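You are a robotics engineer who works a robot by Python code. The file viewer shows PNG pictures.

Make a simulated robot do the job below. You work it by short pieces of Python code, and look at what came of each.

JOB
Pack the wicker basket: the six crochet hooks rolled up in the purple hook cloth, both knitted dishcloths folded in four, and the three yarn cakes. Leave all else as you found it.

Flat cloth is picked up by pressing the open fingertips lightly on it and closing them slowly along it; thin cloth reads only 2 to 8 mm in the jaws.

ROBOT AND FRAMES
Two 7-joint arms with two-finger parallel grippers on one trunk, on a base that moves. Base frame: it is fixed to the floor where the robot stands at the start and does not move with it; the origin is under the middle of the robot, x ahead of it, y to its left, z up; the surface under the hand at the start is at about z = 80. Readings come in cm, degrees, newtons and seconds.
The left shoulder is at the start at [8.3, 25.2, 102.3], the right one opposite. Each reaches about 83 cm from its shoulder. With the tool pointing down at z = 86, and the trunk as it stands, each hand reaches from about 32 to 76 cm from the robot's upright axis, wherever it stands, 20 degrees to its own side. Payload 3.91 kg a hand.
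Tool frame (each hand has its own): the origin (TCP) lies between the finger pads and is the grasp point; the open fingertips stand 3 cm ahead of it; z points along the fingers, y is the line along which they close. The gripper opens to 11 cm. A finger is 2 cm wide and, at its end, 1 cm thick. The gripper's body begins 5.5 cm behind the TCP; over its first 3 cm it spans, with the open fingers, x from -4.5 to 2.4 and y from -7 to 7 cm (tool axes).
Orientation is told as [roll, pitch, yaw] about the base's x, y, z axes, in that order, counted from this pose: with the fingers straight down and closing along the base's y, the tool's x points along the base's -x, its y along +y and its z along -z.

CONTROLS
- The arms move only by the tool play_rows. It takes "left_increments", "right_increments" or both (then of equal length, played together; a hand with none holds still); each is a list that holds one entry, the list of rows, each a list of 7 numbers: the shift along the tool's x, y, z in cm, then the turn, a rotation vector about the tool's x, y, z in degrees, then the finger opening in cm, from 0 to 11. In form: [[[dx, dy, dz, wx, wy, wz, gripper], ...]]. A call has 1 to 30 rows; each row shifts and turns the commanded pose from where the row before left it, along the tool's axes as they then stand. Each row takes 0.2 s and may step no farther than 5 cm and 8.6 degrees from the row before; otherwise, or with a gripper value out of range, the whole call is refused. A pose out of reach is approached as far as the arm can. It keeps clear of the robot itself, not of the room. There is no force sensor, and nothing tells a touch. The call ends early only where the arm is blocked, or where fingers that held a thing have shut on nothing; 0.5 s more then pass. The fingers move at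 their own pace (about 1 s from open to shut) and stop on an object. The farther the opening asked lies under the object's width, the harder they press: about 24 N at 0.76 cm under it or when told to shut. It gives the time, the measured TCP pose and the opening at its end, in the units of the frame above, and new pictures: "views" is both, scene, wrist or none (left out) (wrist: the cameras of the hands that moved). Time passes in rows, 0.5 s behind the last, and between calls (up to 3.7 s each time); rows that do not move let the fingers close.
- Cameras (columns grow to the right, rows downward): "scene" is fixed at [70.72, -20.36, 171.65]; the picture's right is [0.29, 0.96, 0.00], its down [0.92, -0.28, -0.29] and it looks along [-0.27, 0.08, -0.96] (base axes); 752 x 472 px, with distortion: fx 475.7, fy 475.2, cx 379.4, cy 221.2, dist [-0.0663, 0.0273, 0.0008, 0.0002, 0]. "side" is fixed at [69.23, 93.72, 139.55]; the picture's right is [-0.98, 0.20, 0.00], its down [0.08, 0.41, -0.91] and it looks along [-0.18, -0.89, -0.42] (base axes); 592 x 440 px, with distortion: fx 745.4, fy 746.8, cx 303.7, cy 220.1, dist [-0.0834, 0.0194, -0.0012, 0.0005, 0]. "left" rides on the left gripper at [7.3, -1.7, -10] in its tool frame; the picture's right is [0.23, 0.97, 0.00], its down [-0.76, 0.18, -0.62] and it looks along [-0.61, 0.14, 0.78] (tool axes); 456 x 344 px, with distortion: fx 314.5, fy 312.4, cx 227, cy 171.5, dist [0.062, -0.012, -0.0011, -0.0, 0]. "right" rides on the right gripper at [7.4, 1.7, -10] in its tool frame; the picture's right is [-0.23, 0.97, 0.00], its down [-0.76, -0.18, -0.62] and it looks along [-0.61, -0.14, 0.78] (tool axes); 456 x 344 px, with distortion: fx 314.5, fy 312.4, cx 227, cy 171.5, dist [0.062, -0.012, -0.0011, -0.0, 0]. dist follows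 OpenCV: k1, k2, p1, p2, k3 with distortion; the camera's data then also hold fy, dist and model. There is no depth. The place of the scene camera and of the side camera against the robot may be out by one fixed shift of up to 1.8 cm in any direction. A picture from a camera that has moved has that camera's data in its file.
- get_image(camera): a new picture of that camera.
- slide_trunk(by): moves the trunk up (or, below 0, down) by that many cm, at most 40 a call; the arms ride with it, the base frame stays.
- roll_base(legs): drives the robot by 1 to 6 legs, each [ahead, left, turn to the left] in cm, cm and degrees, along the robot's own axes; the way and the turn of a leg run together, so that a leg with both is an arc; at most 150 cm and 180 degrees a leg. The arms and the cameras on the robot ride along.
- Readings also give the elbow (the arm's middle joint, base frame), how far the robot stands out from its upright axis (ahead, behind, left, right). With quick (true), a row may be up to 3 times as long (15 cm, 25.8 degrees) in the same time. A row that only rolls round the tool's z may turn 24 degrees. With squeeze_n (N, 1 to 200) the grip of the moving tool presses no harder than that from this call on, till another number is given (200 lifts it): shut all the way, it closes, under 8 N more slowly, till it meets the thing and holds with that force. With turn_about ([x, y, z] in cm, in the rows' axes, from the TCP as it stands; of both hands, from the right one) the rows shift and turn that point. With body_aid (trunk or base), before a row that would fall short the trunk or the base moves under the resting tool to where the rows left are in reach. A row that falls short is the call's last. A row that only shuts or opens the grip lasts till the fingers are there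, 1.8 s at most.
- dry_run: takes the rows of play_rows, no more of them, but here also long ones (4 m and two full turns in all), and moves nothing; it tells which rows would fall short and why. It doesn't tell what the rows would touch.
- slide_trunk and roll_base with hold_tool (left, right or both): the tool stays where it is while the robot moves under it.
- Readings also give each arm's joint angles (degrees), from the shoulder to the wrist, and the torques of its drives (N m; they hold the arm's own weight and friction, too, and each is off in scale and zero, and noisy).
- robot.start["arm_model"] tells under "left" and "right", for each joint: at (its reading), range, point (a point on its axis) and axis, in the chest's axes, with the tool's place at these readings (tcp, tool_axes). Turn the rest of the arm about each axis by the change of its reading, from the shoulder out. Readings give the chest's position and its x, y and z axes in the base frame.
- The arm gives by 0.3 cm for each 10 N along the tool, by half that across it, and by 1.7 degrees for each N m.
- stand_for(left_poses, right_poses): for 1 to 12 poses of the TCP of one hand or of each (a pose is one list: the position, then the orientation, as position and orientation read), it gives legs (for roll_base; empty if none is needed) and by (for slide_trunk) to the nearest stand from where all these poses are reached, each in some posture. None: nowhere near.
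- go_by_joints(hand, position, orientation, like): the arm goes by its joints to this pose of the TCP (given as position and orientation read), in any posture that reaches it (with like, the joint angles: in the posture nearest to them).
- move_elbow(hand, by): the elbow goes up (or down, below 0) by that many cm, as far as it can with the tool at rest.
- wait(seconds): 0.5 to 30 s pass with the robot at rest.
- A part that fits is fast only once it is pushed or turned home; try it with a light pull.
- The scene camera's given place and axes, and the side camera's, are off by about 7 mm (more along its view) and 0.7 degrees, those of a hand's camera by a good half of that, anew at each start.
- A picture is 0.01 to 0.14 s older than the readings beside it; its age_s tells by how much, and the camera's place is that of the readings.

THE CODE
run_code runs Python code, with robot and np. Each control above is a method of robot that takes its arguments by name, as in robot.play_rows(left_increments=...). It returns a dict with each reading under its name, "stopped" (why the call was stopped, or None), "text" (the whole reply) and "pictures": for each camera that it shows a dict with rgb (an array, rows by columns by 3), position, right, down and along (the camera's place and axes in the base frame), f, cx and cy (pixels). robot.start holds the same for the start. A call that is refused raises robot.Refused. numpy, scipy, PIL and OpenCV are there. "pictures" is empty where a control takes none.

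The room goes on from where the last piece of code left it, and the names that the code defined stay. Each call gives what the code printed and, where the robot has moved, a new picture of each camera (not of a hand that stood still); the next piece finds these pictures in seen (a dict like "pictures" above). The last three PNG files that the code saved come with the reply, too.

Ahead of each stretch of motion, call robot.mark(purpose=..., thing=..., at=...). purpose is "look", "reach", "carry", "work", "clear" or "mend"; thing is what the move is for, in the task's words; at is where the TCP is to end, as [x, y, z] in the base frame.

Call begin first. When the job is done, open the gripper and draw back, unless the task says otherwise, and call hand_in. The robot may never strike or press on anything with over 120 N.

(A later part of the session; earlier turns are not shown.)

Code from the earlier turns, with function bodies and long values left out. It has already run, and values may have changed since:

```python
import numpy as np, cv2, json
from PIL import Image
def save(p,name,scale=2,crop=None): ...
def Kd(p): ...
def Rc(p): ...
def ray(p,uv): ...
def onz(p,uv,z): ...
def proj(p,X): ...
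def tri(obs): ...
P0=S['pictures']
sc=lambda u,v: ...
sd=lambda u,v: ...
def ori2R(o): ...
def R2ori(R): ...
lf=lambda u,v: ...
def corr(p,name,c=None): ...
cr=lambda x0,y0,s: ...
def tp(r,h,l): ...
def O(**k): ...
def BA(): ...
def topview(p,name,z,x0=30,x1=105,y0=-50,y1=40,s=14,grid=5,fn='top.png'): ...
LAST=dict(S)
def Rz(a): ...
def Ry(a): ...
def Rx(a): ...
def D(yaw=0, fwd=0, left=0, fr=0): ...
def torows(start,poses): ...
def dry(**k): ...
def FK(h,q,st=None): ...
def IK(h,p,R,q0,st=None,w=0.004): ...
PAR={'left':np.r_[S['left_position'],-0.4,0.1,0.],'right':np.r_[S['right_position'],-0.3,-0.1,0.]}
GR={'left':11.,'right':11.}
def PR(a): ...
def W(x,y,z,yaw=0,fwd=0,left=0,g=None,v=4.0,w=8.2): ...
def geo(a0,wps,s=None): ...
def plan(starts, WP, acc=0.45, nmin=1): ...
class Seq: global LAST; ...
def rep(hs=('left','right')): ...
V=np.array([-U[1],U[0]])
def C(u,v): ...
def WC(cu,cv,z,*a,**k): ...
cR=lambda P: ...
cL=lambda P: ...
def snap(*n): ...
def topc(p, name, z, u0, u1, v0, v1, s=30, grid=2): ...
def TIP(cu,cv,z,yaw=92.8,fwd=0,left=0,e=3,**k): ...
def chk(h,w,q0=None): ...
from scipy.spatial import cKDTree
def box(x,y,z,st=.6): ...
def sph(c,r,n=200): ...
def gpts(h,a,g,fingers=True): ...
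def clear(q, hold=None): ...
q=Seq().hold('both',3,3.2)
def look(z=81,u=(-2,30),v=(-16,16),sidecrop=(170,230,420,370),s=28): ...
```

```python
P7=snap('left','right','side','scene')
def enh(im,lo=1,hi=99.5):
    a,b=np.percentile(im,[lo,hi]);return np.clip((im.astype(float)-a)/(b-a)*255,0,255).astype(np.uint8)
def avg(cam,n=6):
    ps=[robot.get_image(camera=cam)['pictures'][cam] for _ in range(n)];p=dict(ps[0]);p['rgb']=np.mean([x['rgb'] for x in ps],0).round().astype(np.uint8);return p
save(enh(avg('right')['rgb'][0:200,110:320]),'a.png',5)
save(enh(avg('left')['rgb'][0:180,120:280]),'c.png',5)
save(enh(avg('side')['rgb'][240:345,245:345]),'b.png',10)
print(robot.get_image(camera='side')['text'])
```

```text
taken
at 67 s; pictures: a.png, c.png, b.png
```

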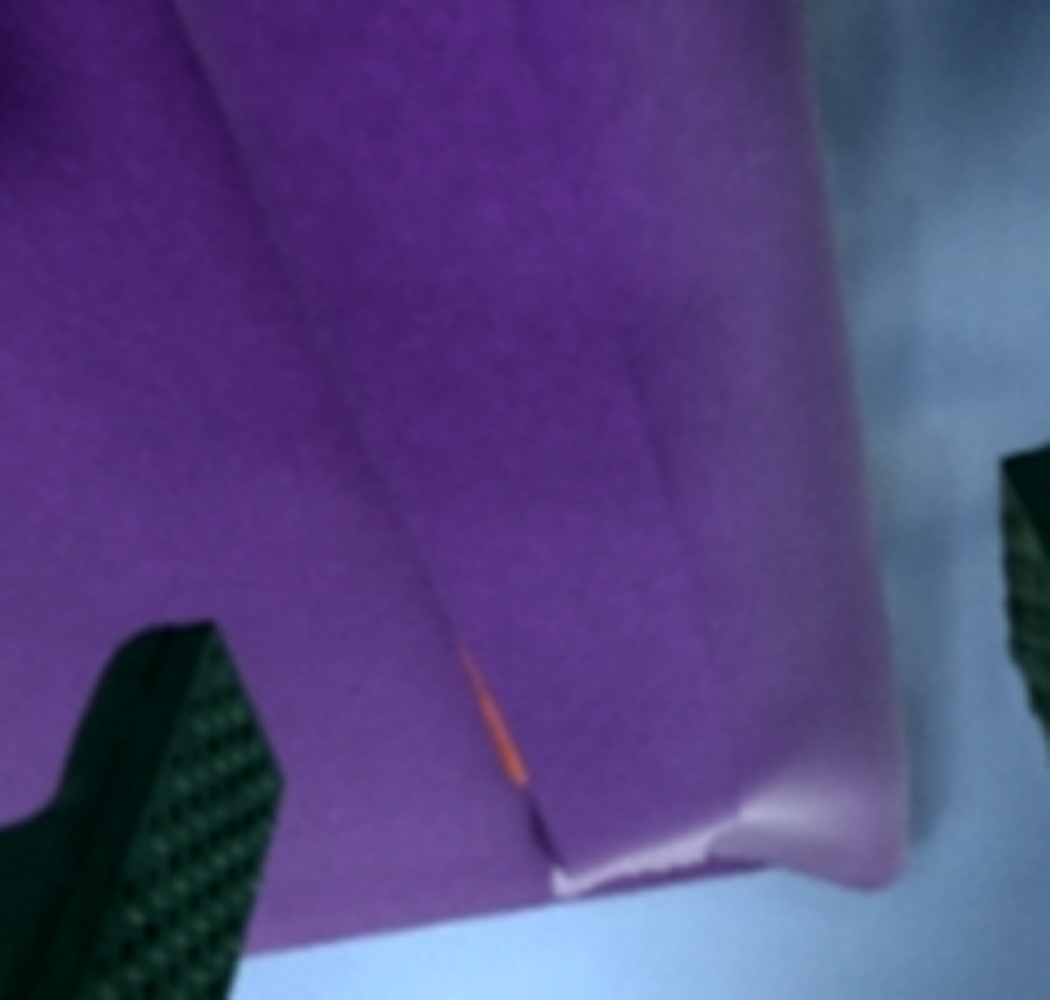

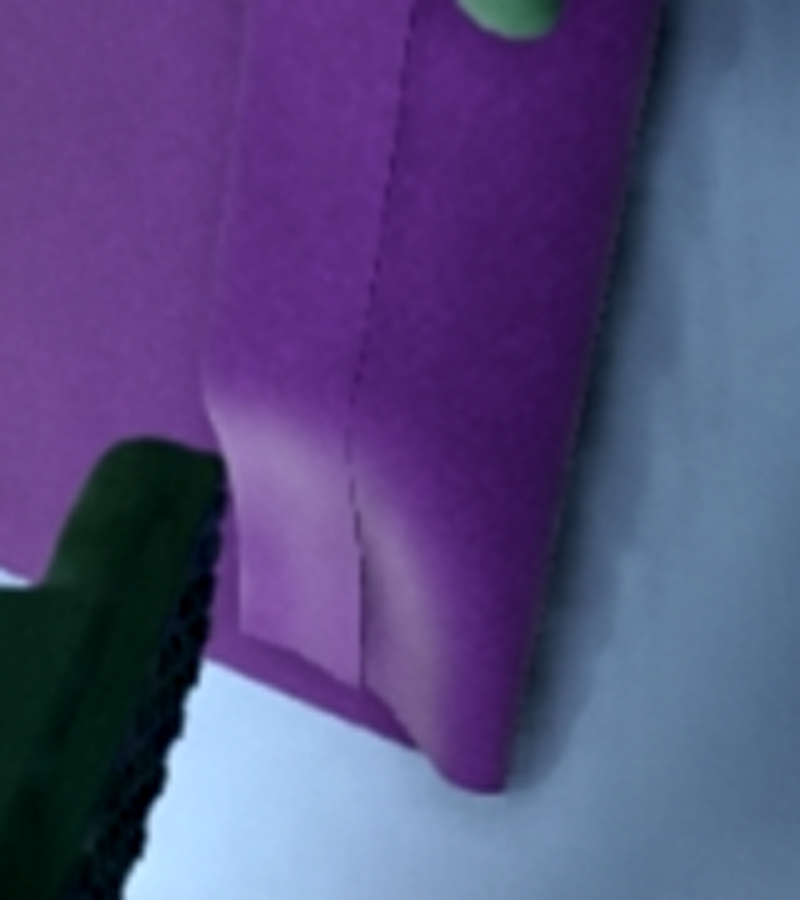

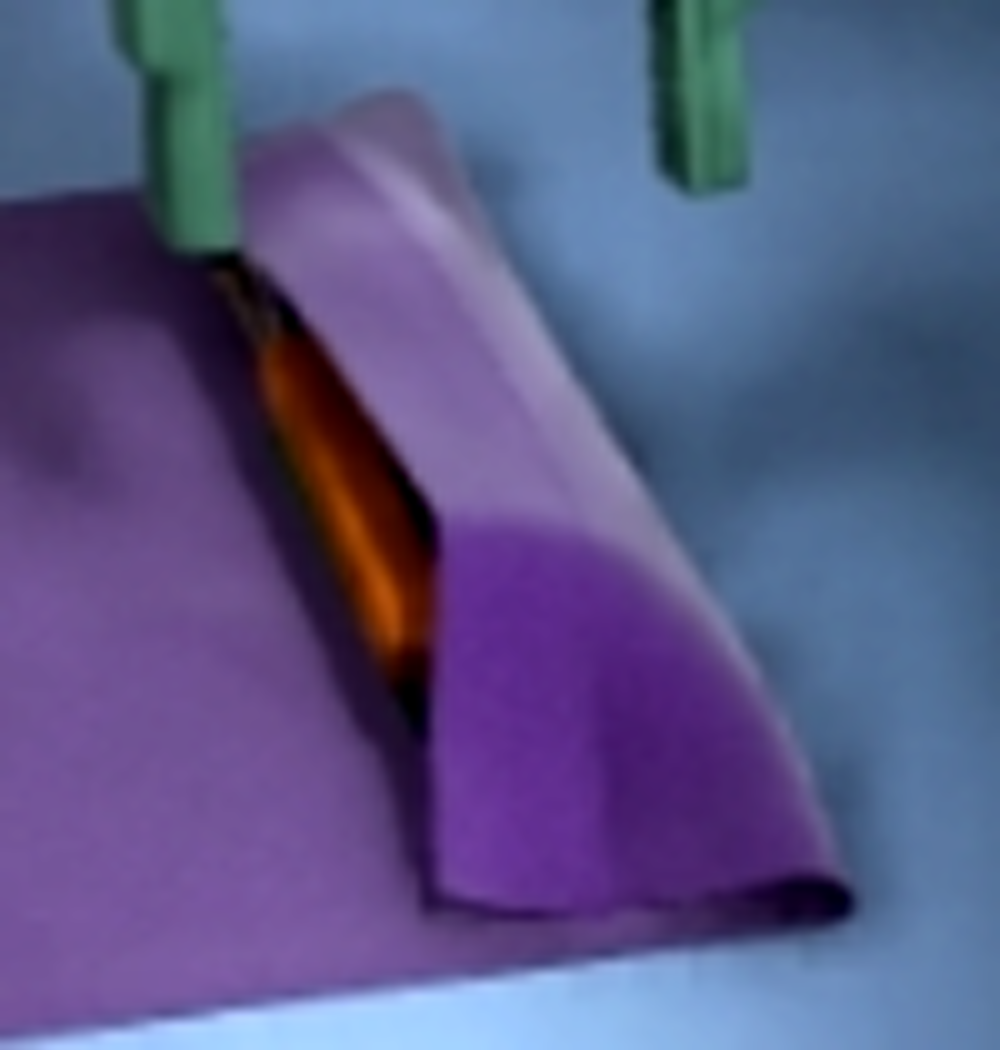

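```python
robot.mark(purpose='reach',thing='far edge of the purple hook cloth',at=list(TIP(26.8,-10.2,80.1,182.8)['a'][:3]))
q=Seq().both([TIP(17,10,89,135,-10,4,g=2.7),TIP(25.9,10.1,85,180),TIP(26.1,10.1,82.5,182.8,v=1.5)],[TIP(20,-7,87,135,0,-6,g=2.7),TIP(26.6,-10.2,85,180),TIP(26.8,-10.2,82.5,182.8,v=1.5)])
clear(q)
if q.dry(): r=q.run(views='both')
pp=r['pictures']
a=topc(pp['left'],'left',80.15,16,30,2,18,s=40,grid=1);b=topc(pp['right'],'right',80.15,16,30,-18,-2,s=40,grid=1)
Image.fromarray(np.hstack([a,b])).save('a.png')
```

```text
hands apart min 6.0 at row 11; lowest left 82.5 right 82.5
dry 16 every row is in reach
t=70.2 left cmd [ 64.04   4.41  85.5  182.8    0.     0.  ] err [-0.07 -0.04 -0.05] [-0.11  0.19  0.2 ] open 2.67 q [ 133    5 -103   55  -76   85   51] tq [19.05, -0.22, 5.3, -0.65, -0.02, -0.44, 0.24]
t=70.2 right cmd [ 65.73 -15.83  85.5  182.8    0.     0.  ] err [ 0.07 -0.03 -0.03] [0.09 0.2  0.1 ] open 2.74 q [ 130   20  -98   61   98  -88 -142] tq [20.76, -0.47, 6.69, -0.78, 0.07, -0.05, -0.09]
at 70 s; pictures: scene, right, left, side, a.png
```

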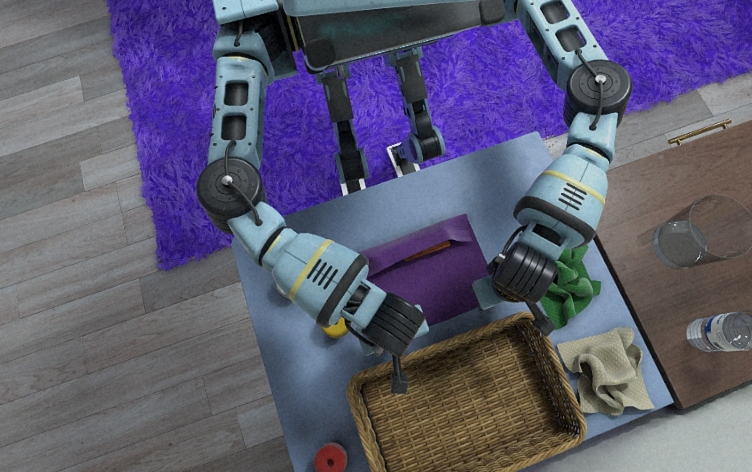

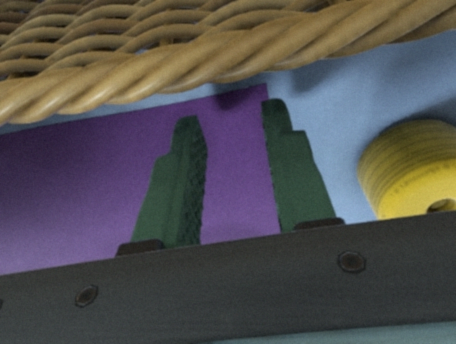

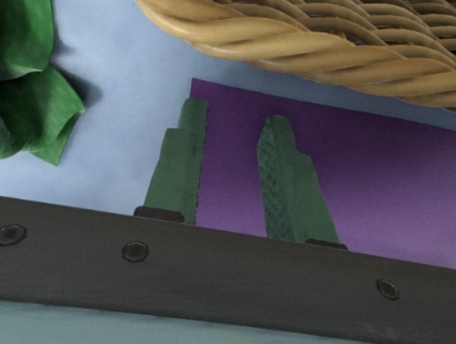

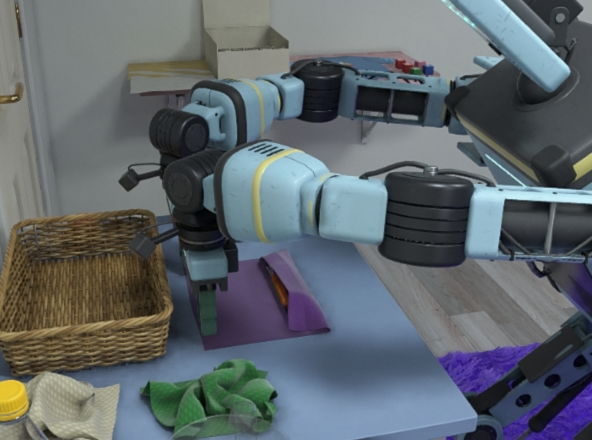

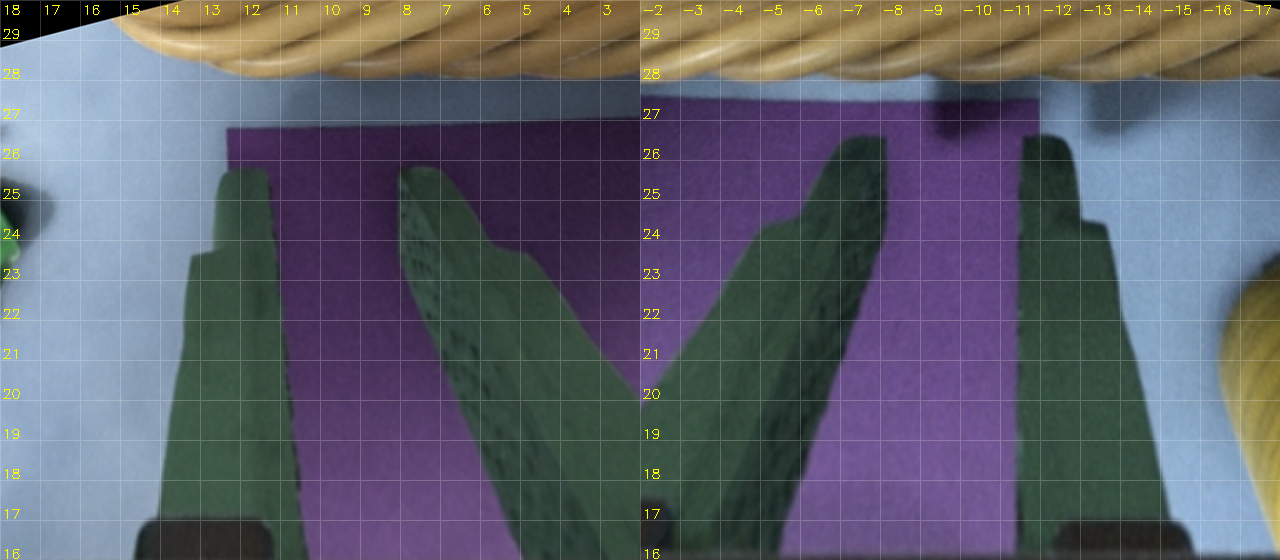

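```python
def pinch(spec,g0,shift,press=True):
    # spec: {hand: waypoint on the cloth}; shift: {hand: xy way of the hand while it closes}
    q=Seq();gs=list(np.arange(g0-.5,.25,-.5))+[0,0,0];n=len(gs)-2
    for h,w in spec.items():
        for i,g in enumerate(gs):
            a=w['a'].copy();a[:2]+=np.array(shift[h])*min(1,(i+1.7)/n);q.r[h].append((a,float(g)))
    return q
wl,wr=WC(26.25,10.15,83.05,182.8,v=.9),WC(26.95,-9.85,83.1,182.8,v=.9)
r=Seq().both([wl],[wr]).run()
r=pinch({'left':wl,'right':wr},2.7,{'left':-1.2*V,'right':1.2*V}).run(views='both')
```

```text
t=71.5 left cmd [ 64.18   4.47  83.05 182.8    0.     0.  ] err [-0.14 -0.03  0.08] [-0.1   0.09  0.2 ] open 2.67 q [ 131    5 -104   55  -77   83   51] tq [18.26, -1.07, 4.63, -0.47, 0.09, -0.4, 0.25]
t=71.5 right cmd [ 65.86 -15.47  83.1  182.8    0.     0.  ] err [ 0.03 -0.01  0.19] [ 0.09  0.1  -0.  ] open 2.74 q [ 128   19  -98   60   96  -86 -142] tq [18.74, -0.19, 5.62, -1.46, 0.03, 0.11, -0.11]
t=78.1 left cmd [ 64.24   3.27  83.05 182.8    0.     0.  ] err [-0.08 -0.    0.1 ] [0.  0.  0.2] open 0.19 q [ 130    3 -104   53  -77   83   51] tq [18.38, -0.71, 4.79, -0.79, 0.02, -0.36, 0.24]
t=78.1 right cmd [ 65.8  -14.27  83.1  182.8    0.     0.  ] err [ 0.04 -0.07  0.17] [ 0.1  -0.09  0.  ] open 0.2 q [ 128   18  -97   60   96  -86 -141] tq [18.47, -0.5, 5.63, -0.68, 0.07, 0.2, -0.12]
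at 78 s; pictures: scene, right, left, side
```

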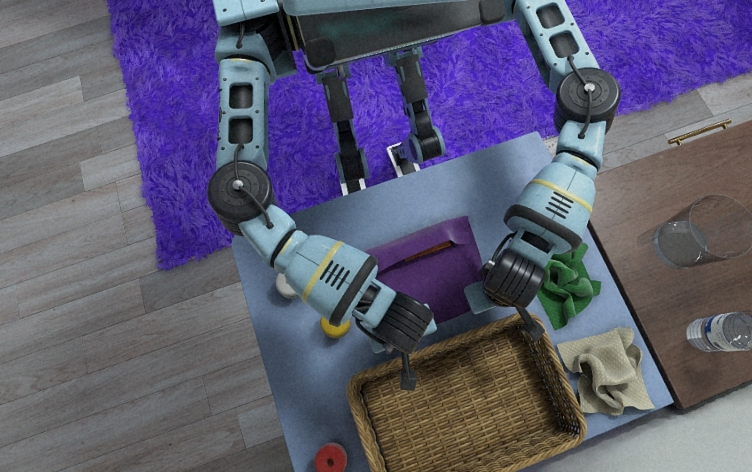

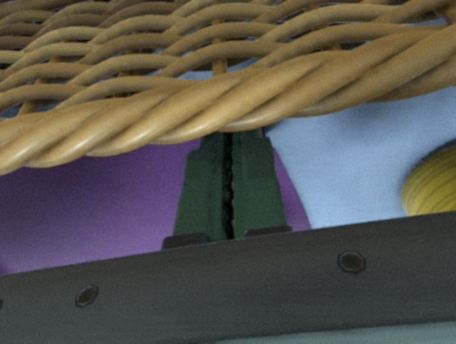

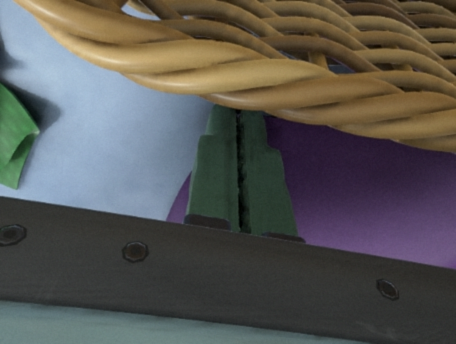

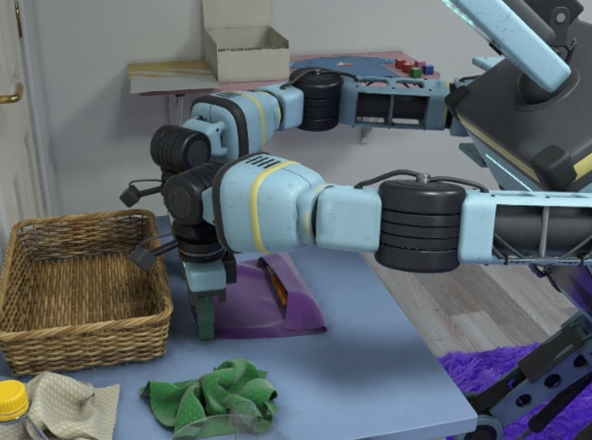

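```python
path=[(25.8,83.5,-2),(22.5,88,-10),(17,90.8,-20),(11.5,90.6,-30),(6.5,87.8,-40),(4.2,84.0,-46)]
robot.mark(purpose='work',thing='wind the purple hook cloth round the hooks',at=list(TIP(4.2,-8.65,84,182.8,-46)['a'][:3]))
q=Seq().both([TIP(u-.65,8.95,z,182.8,f,v=2.2) for u,z,f in path],[TIP(u,-8.65,z,182.8,f,v=2.2) for u,z,f in path])
clear(q)
if q.dry(): r=q.run(views='both');look(82);
```

```text
hands apart min 4.4 at row 0; lowest left 80.9 right 80.9
dry 17 right hand would fall short: row 14, 15, 16, 17 (row 14: joint 4 at its end (1 is at the shoulder); short by 0.4 cm and 1.0 degrees; the last pose is in reach with the trunk moved by 10.0 cm; with body_aid the robot looks for a place from which the rows are in reach)
at 78 s; pictures: scene, side
```

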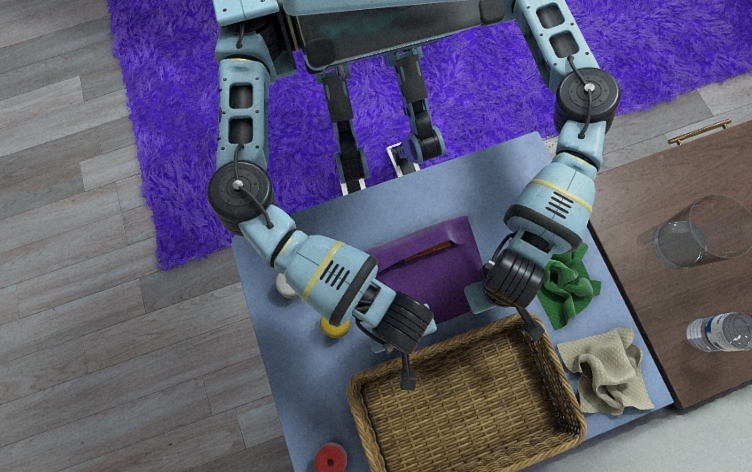

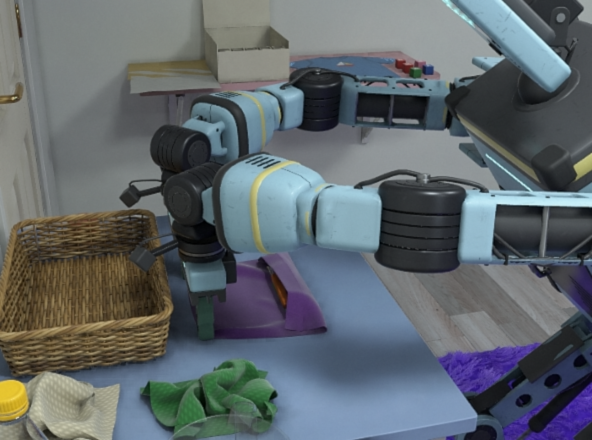

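```python
path=[(25.8,83.5,-2),(22.5,88,-9),(17,90.8,-17),(11.5,90.6,-24),(6.5,87.8,-28),(4.2,84.0,-28)]
robot.mark(purpose='work',thing='wind the purple hook cloth round the hooks',at=list(TIP(4.2,-8.65,84,182.8,-28)['a'][:3]))
q=Seq().both([TIP(u-.65,8.95,z,182.8,f,v=2.2) for u,z,f in path],[TIP(u,-8.65,z,182.8,f,v=2.2) for u,z,f in path])
if q.dry(): r=q.run(views='both');look(82);
```

```text
dry 16 every row is in reach
t=81.8 left cmd [ 40.16   2.09  86.65 182.8  -28.     0.  ] err [-0.07 -0.06 -0.03] [0.16 0.41 0.19] open 0.19 q [ 147   12 -105  129 -104   82  121] tq [12.1, 1.18, 6.13, -0.11, -0.32, 0.0, 0.23]
t=81.8 right cmd [ 41.67 -15.45  86.65 182.8  -28.     0.  ] err [-0.02 -0.06 -0.09] [ 0.09  0.   -0.25] open 0.2 q [ 140   44 -103  143   67  -83  -82] tq [12.24, -0.82, 6.51, -1.63, -0.33, 0.03, -0.1]
at 82 s; pictures: scene, right, left, side, b.png, a.png
```

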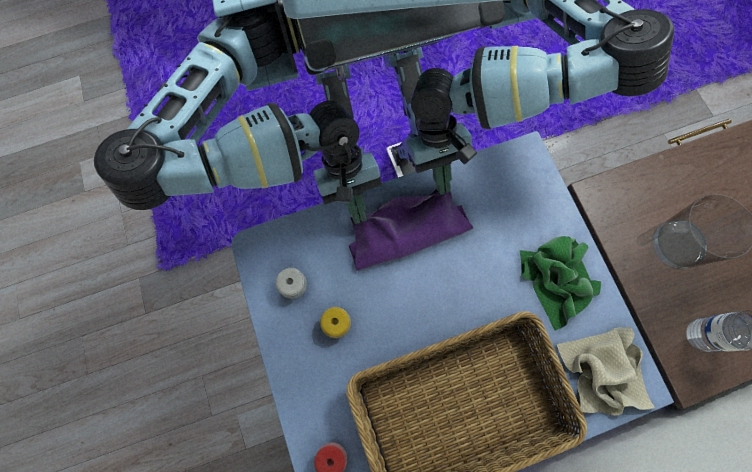

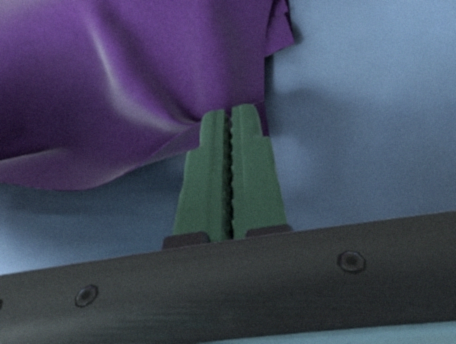

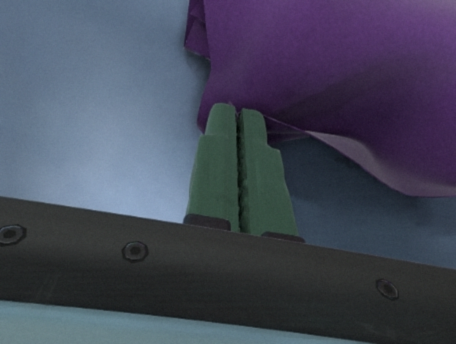

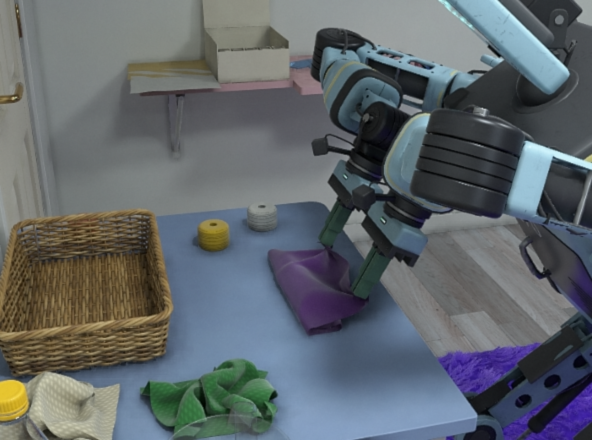

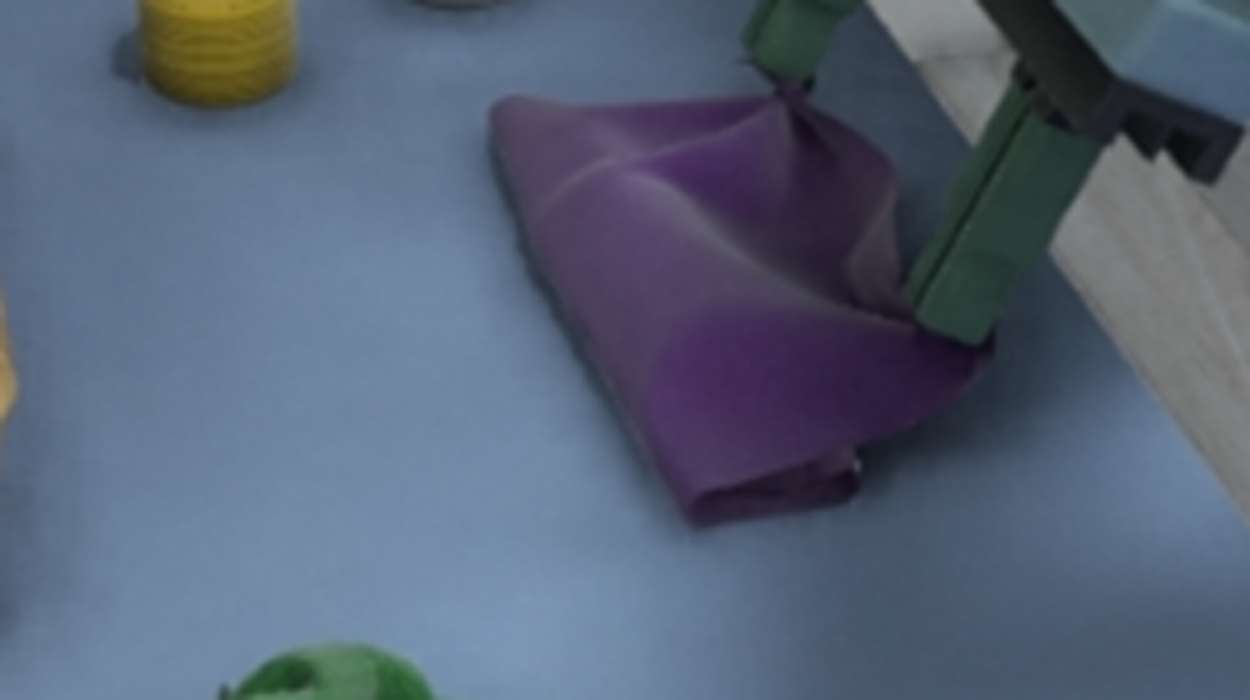

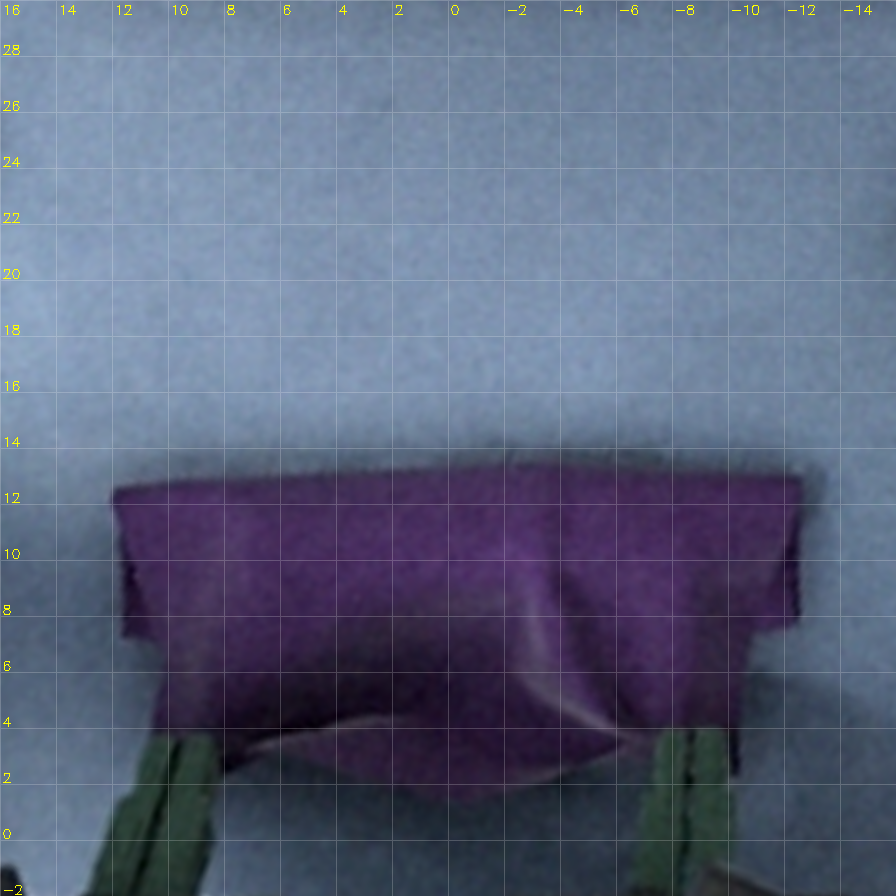

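```python
q=Seq().both([TIP(2.6,9.5,81.4,182.8,-18,v=1.2,w=5)],[TIP(3.2,-9.2,81.4,182.8,-18,v=1.2,w=5)]).hold('both',3,2.6)
ok=q.dry()
if ok: r=q.run()
robot.mark(purpose='reach',thing='rolled-up hook cloth',at=list(TIP(10.3,1.0,80.6)['a'][:3]))
q=Seq().go('left',TIP(1.9,10,84.5,182.8,-15,v=2),W(45,18,96,125,0,0,g=4))
q.go('right',TIP(2.5,-9.5,84.5,182,-15,v=2),TIP(7,-4,87,125,-5,g=7.6),TIP(10.3,1.0,85.5,92.8,0,v=2))
clear(q)
if ok and q.dry(): r=q.run(views='both');look(81.5,u=(-4,22));
```

```text
dry 6 every row is in reach
t=83.5 left cmd [ 39.67   2.62  84.25 182.8  -18.     0.  ] err [-0.08 -0.05 -0.03] [ 0.01 -0.2   0.1 ] open 2.58 q [ 143   15 -106  127  -99   78  116] tq [13.75, -0.44, 6.28, -0.65, -0.25, -0.12, 0.23]
t=83.5 right cmd [ 41.18 -16.03  84.25 182.8  -18.     0.  ] err [ 0.06 -0.   -0.02] [ 0.01 -0.2  -0.3 ] open 2.62 q [ 137   45 -104  138   74  -81  -87] tq [12.5, -0.55, 6.61, -0.74, -0.34, -0.01, -0.07]
hands apart min 5.7 at row 0; lowest left 82.0 right 82.0
dry 15 every row is in reach
t=87.1 left cmd [ 45.  18.  96. 125.   0.   0.] err [-0.08 -0.02  0.03] [0.08 0.06 0.1 ] open 3.98 q [144  44 -90 115 -72  96  17] tq [12.93, -2.1, 6.52, -1.34, -0.02, -0.38, 0.18]
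t=87.1 right cmd [48.7  -5.45 88.5  92.8  -0.    0.  ] err [ 0.02 -0.03 -0.03] [ 0.  -0.1  0. ] open 7.57 q [139  22 -99 101 103 -84 -15] tq [16.81, -0.34, 7.91, -2.28, 0.09, -0.08, 0.0]
at 87 s; pictures: scene, right, left, side, b.png, a.png
```

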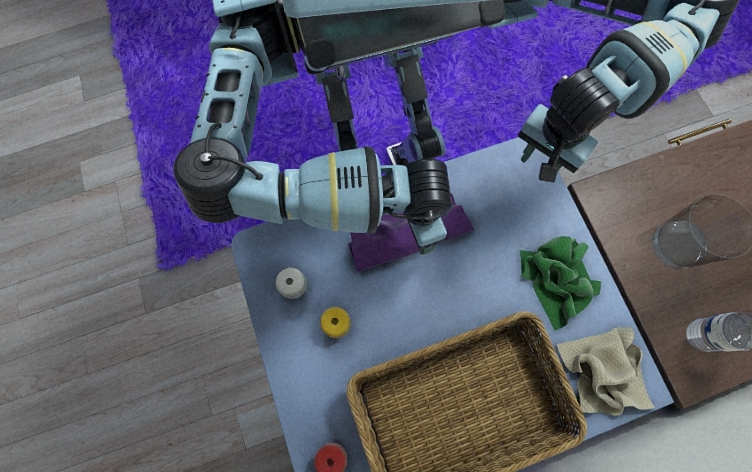

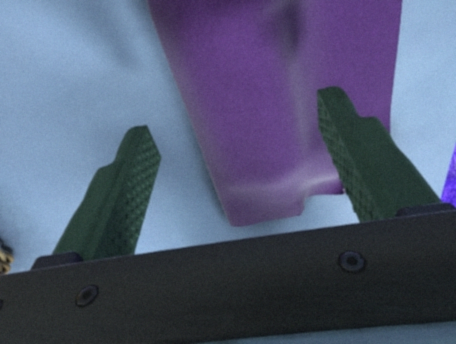

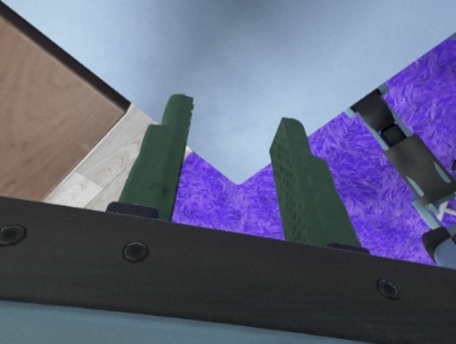

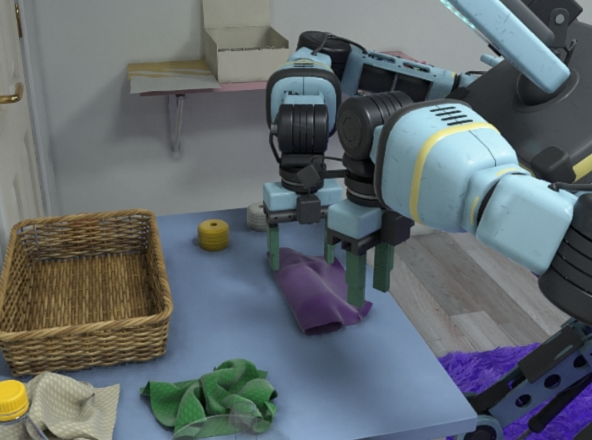

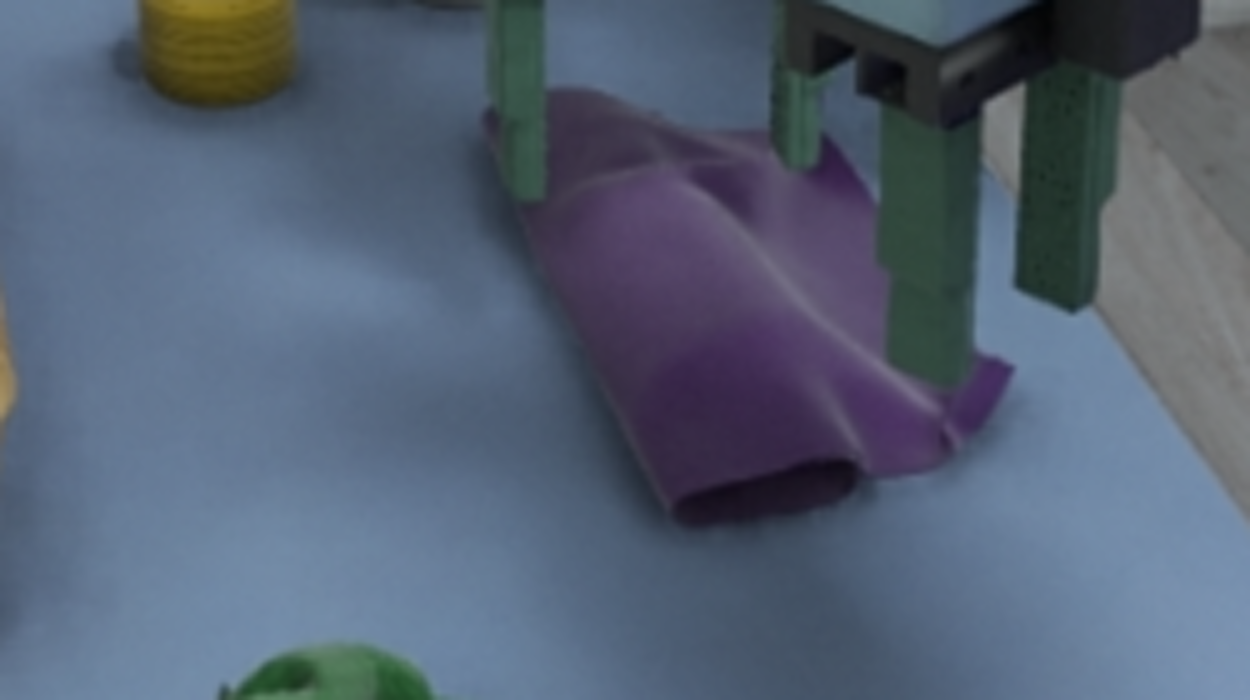

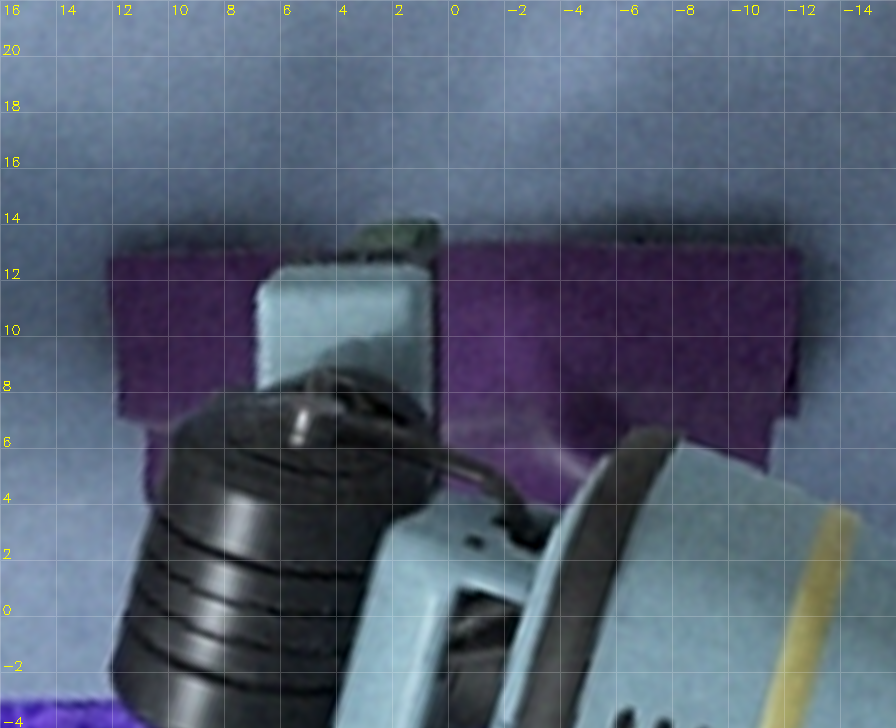

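```python
q=Seq().go('right',TIP(10.25,1.0,82,v=1.8),TIP(10.25,1.0,80.5,v=.8)).ramp('right',[7,6.3,5.6,5,4.4,3.8,3.2,2.5,2,2])
r=q.run(views='both',squeeze_n=8);look(81.5,u=(-4,22));
```

```text
t=92.8 right cmd [48.65 -5.45 83.5  92.8   0.    0.  ] err [-0.05  0.    0.19] [0.09 0.3  0.  ] open 3.71 q [ 135   22 -102  102   99  -80  -14] tq [15.71, 0.33, 6.34, -1.99, -0.47, 0.26, -0.11]
at 93 s; pictures: scene, right, side, b.png, a.png
```

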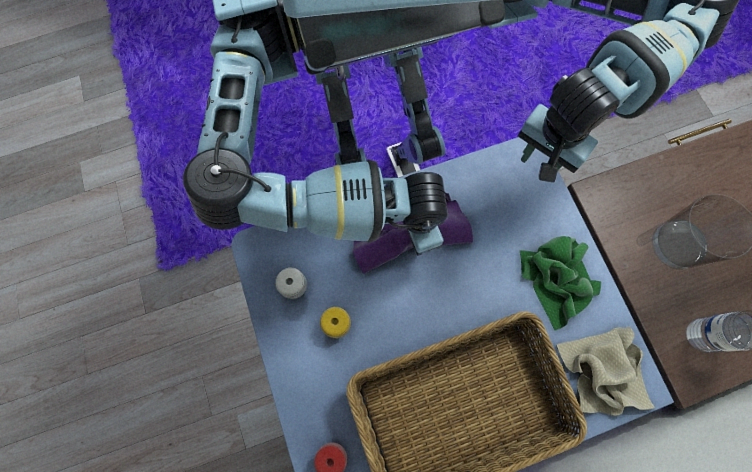

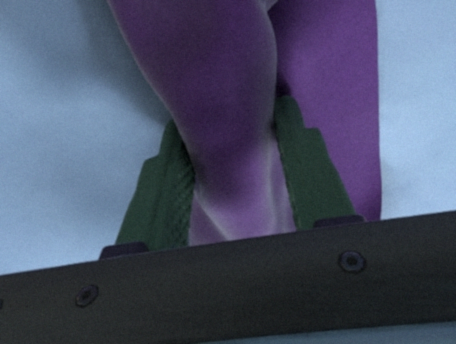

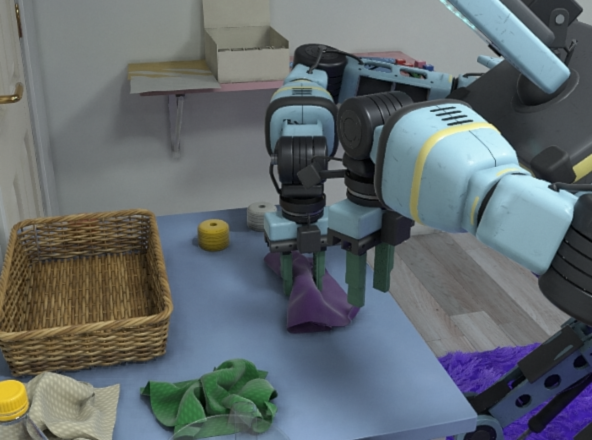

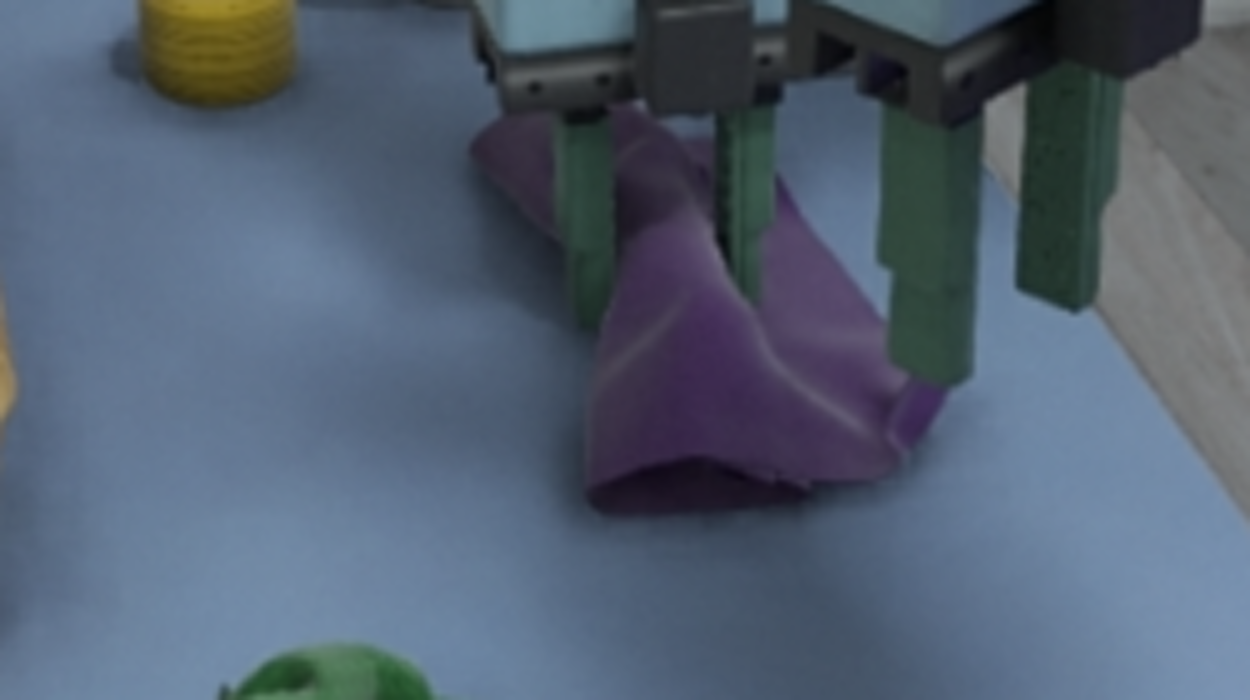

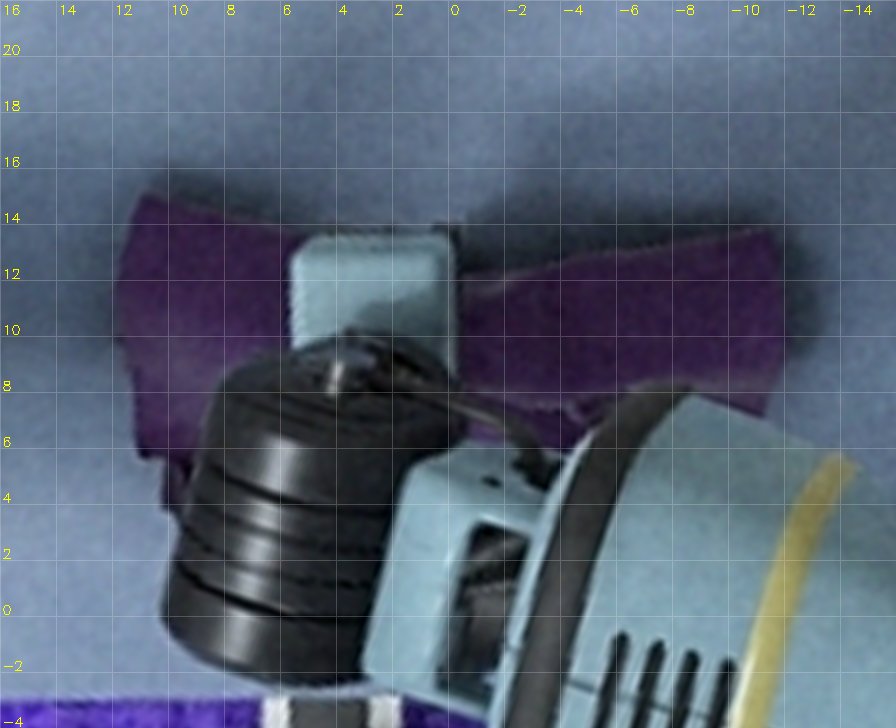

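```python
robot.mark(purpose='carry',thing='rolled-up hook cloth to the basket',at=[75.3,-4.2,84.2])
q=Seq().go('right',TIP(10.25,1.0,84,v=1.2),TIP(13,1.0,94,v=2.5))
if q.dry(): r=q.run(views='both');look(92,u=(0,26),sidecrop=(170,160,420,340));
print(robot.stand_for(right_poses=[[81,-4,92,0,0,92.8],[75,-4,84,0,0,92.8]])['text'])
```

```text
dry 9 every row is in reach
t=95.2 right cmd [51.4  -5.32 97.   92.8   0.    0.  ] err [ 0.02 -0.05 -0.05] [-0.1 -0.   0. ] open 3.71 q [145  19 -94  90 110 -92 -22] tq [18.27, 1.34, 7.73, -3.1, -0.2, 0.01, -0.15]
legs: [[22.5, -7.5, 0.0], [0.0, 0.0, 15.0]]
by: 0.0
at 96 s; pictures: scene, right, side, b.png, a.png
```

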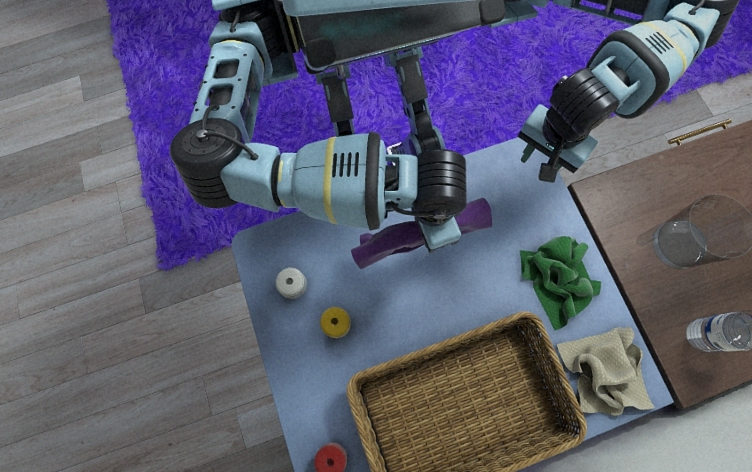

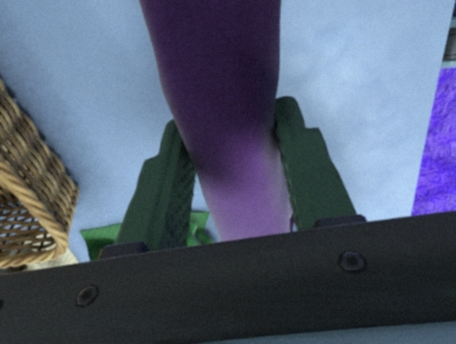

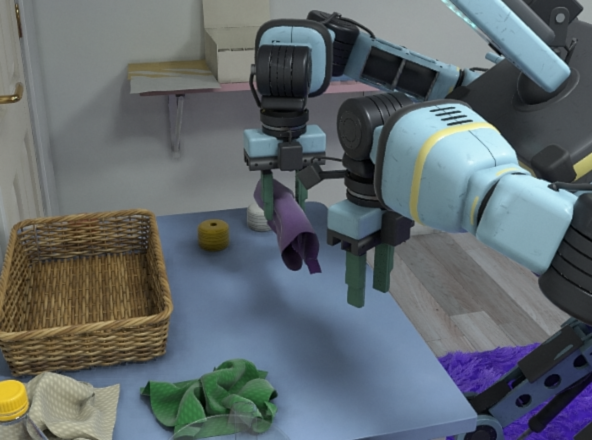

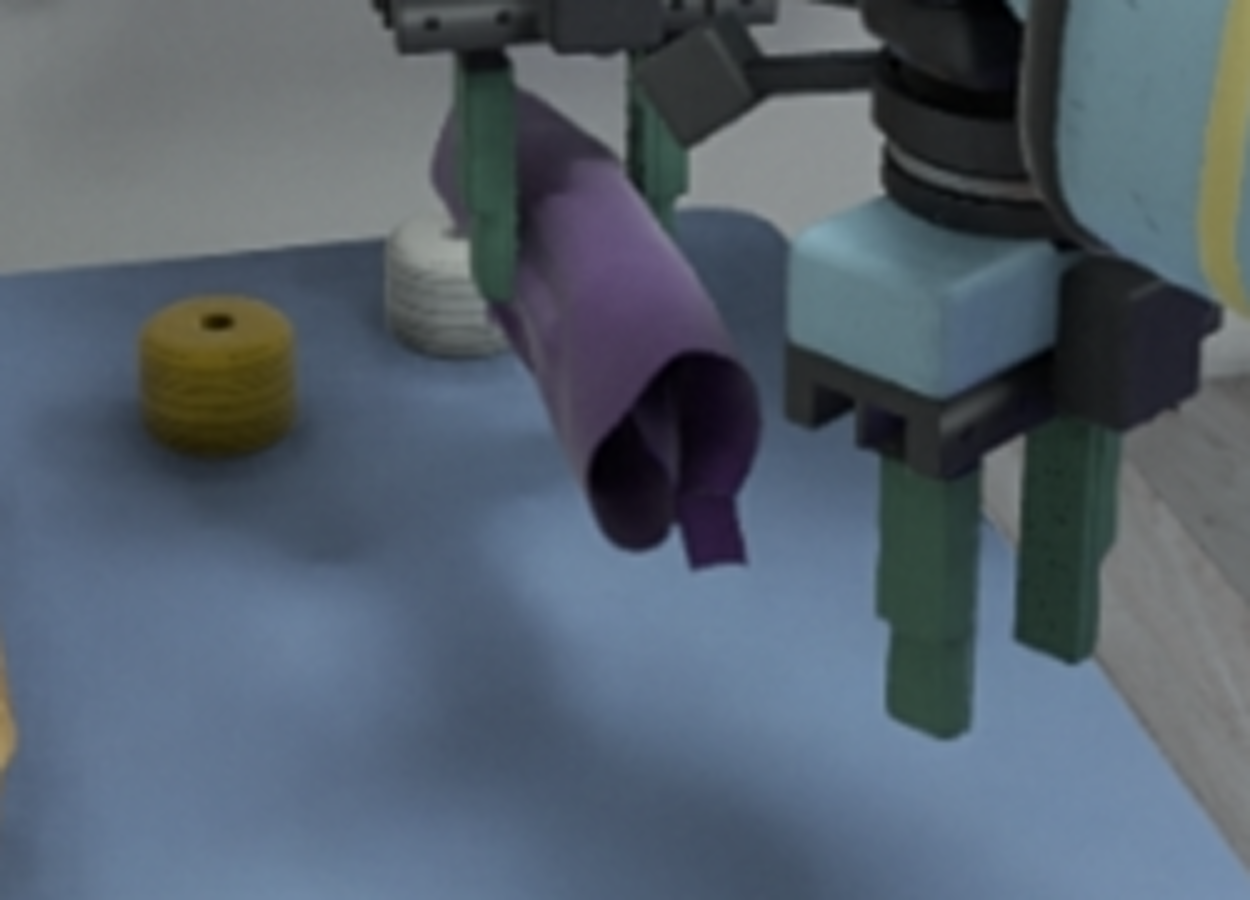

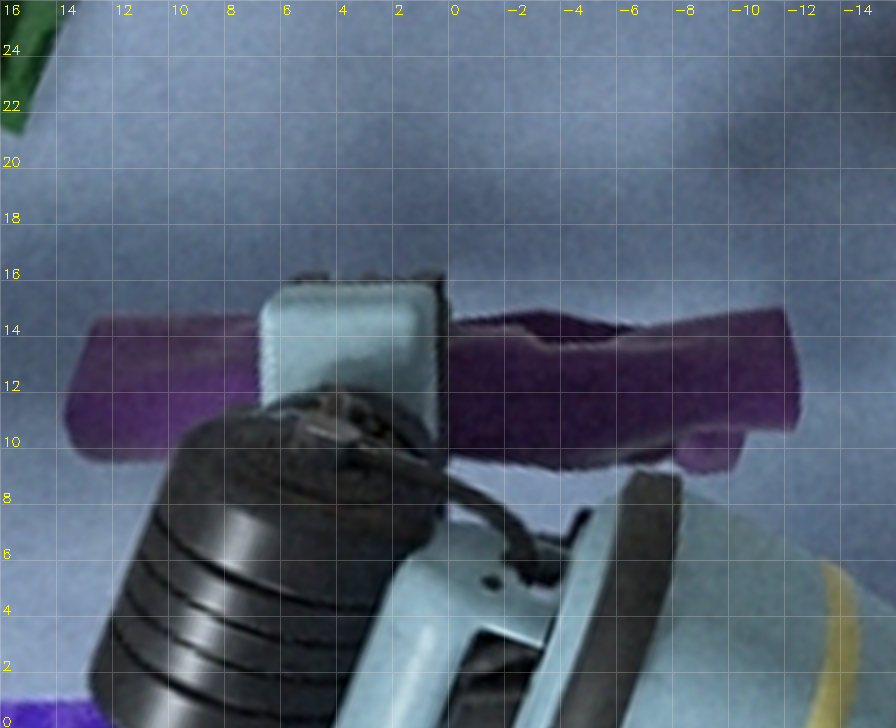

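```python
cS=corr(P0['scene'],'scene');cD=corr(P0['side'],'side')
save(P0['scene'],'a.png',5,(290,0,520,210))
save(P0['side'],'b.png',5,(420,150,592,440))
save(P0['side'],'c.png',6,(0,200,190,390))
for uv in [(352,185),(395,150),(430,145),(348,160)]: print(uv,onz(cS,uv,10),onz(cS,uv,30))
print('floor',tri([(cS,sc(428,800)),(cD,sd(365,208))]))
for z in (80.5,81,81.5): print(z,onz(cD,sd(365,208),z),onz(cD,sd(87,226),z),onz(cS,sc(428,800),z),onz(cS,sc(885,640),z),onz(cS,sc(1010,930),z))
print('bottle top',tri([(cS,(748,330)),(cD,(10,390))]))
```

```text
(352, 185) [  5.92 -11.22  10.  ] [ 13.93 -12.26  30.  ]
(395, 150) [-3.14  8.08 10.  ] [ 5.99  4.66 30.  ]
(430, 145) [-1.39 21.39 10.  ] [ 7.52 16.33 30.  ]
(348, 160) [-4.2  -9.97 10.  ] [  5.05 -11.17  30.  ]
floor (array([ 72.79, -23.75,  80.57]), [0.23, 0.23])
80.5 [ 72.56 -23.88  80.5 ] [ 91.46 -24.63  80.5 ] [ 73.03 -23.75  80.5 ] [72.05  6.66 80.5 ] [90.44  7.81 80.5 ]
81 [ 72.53 -22.88  81.  ] [ 91.27 -23.62  81.  ] [ 73.02 -23.73  81.  ] [72.05  6.52 81.  ] [90.33  7.66 81.  ]
81.5 [ 72.5  -21.88  81.5 ] [ 91.07 -22.62  81.5 ] [ 73.01 -23.71  81.5 ] [72.04  6.38 81.5 ] [90.23  7.51 81.5 ]
bottle top (array([82.94, 37.27, 98.47]), [0.62, 0.62])
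at 96 s; pictures: a.png, b.png, c.png
```

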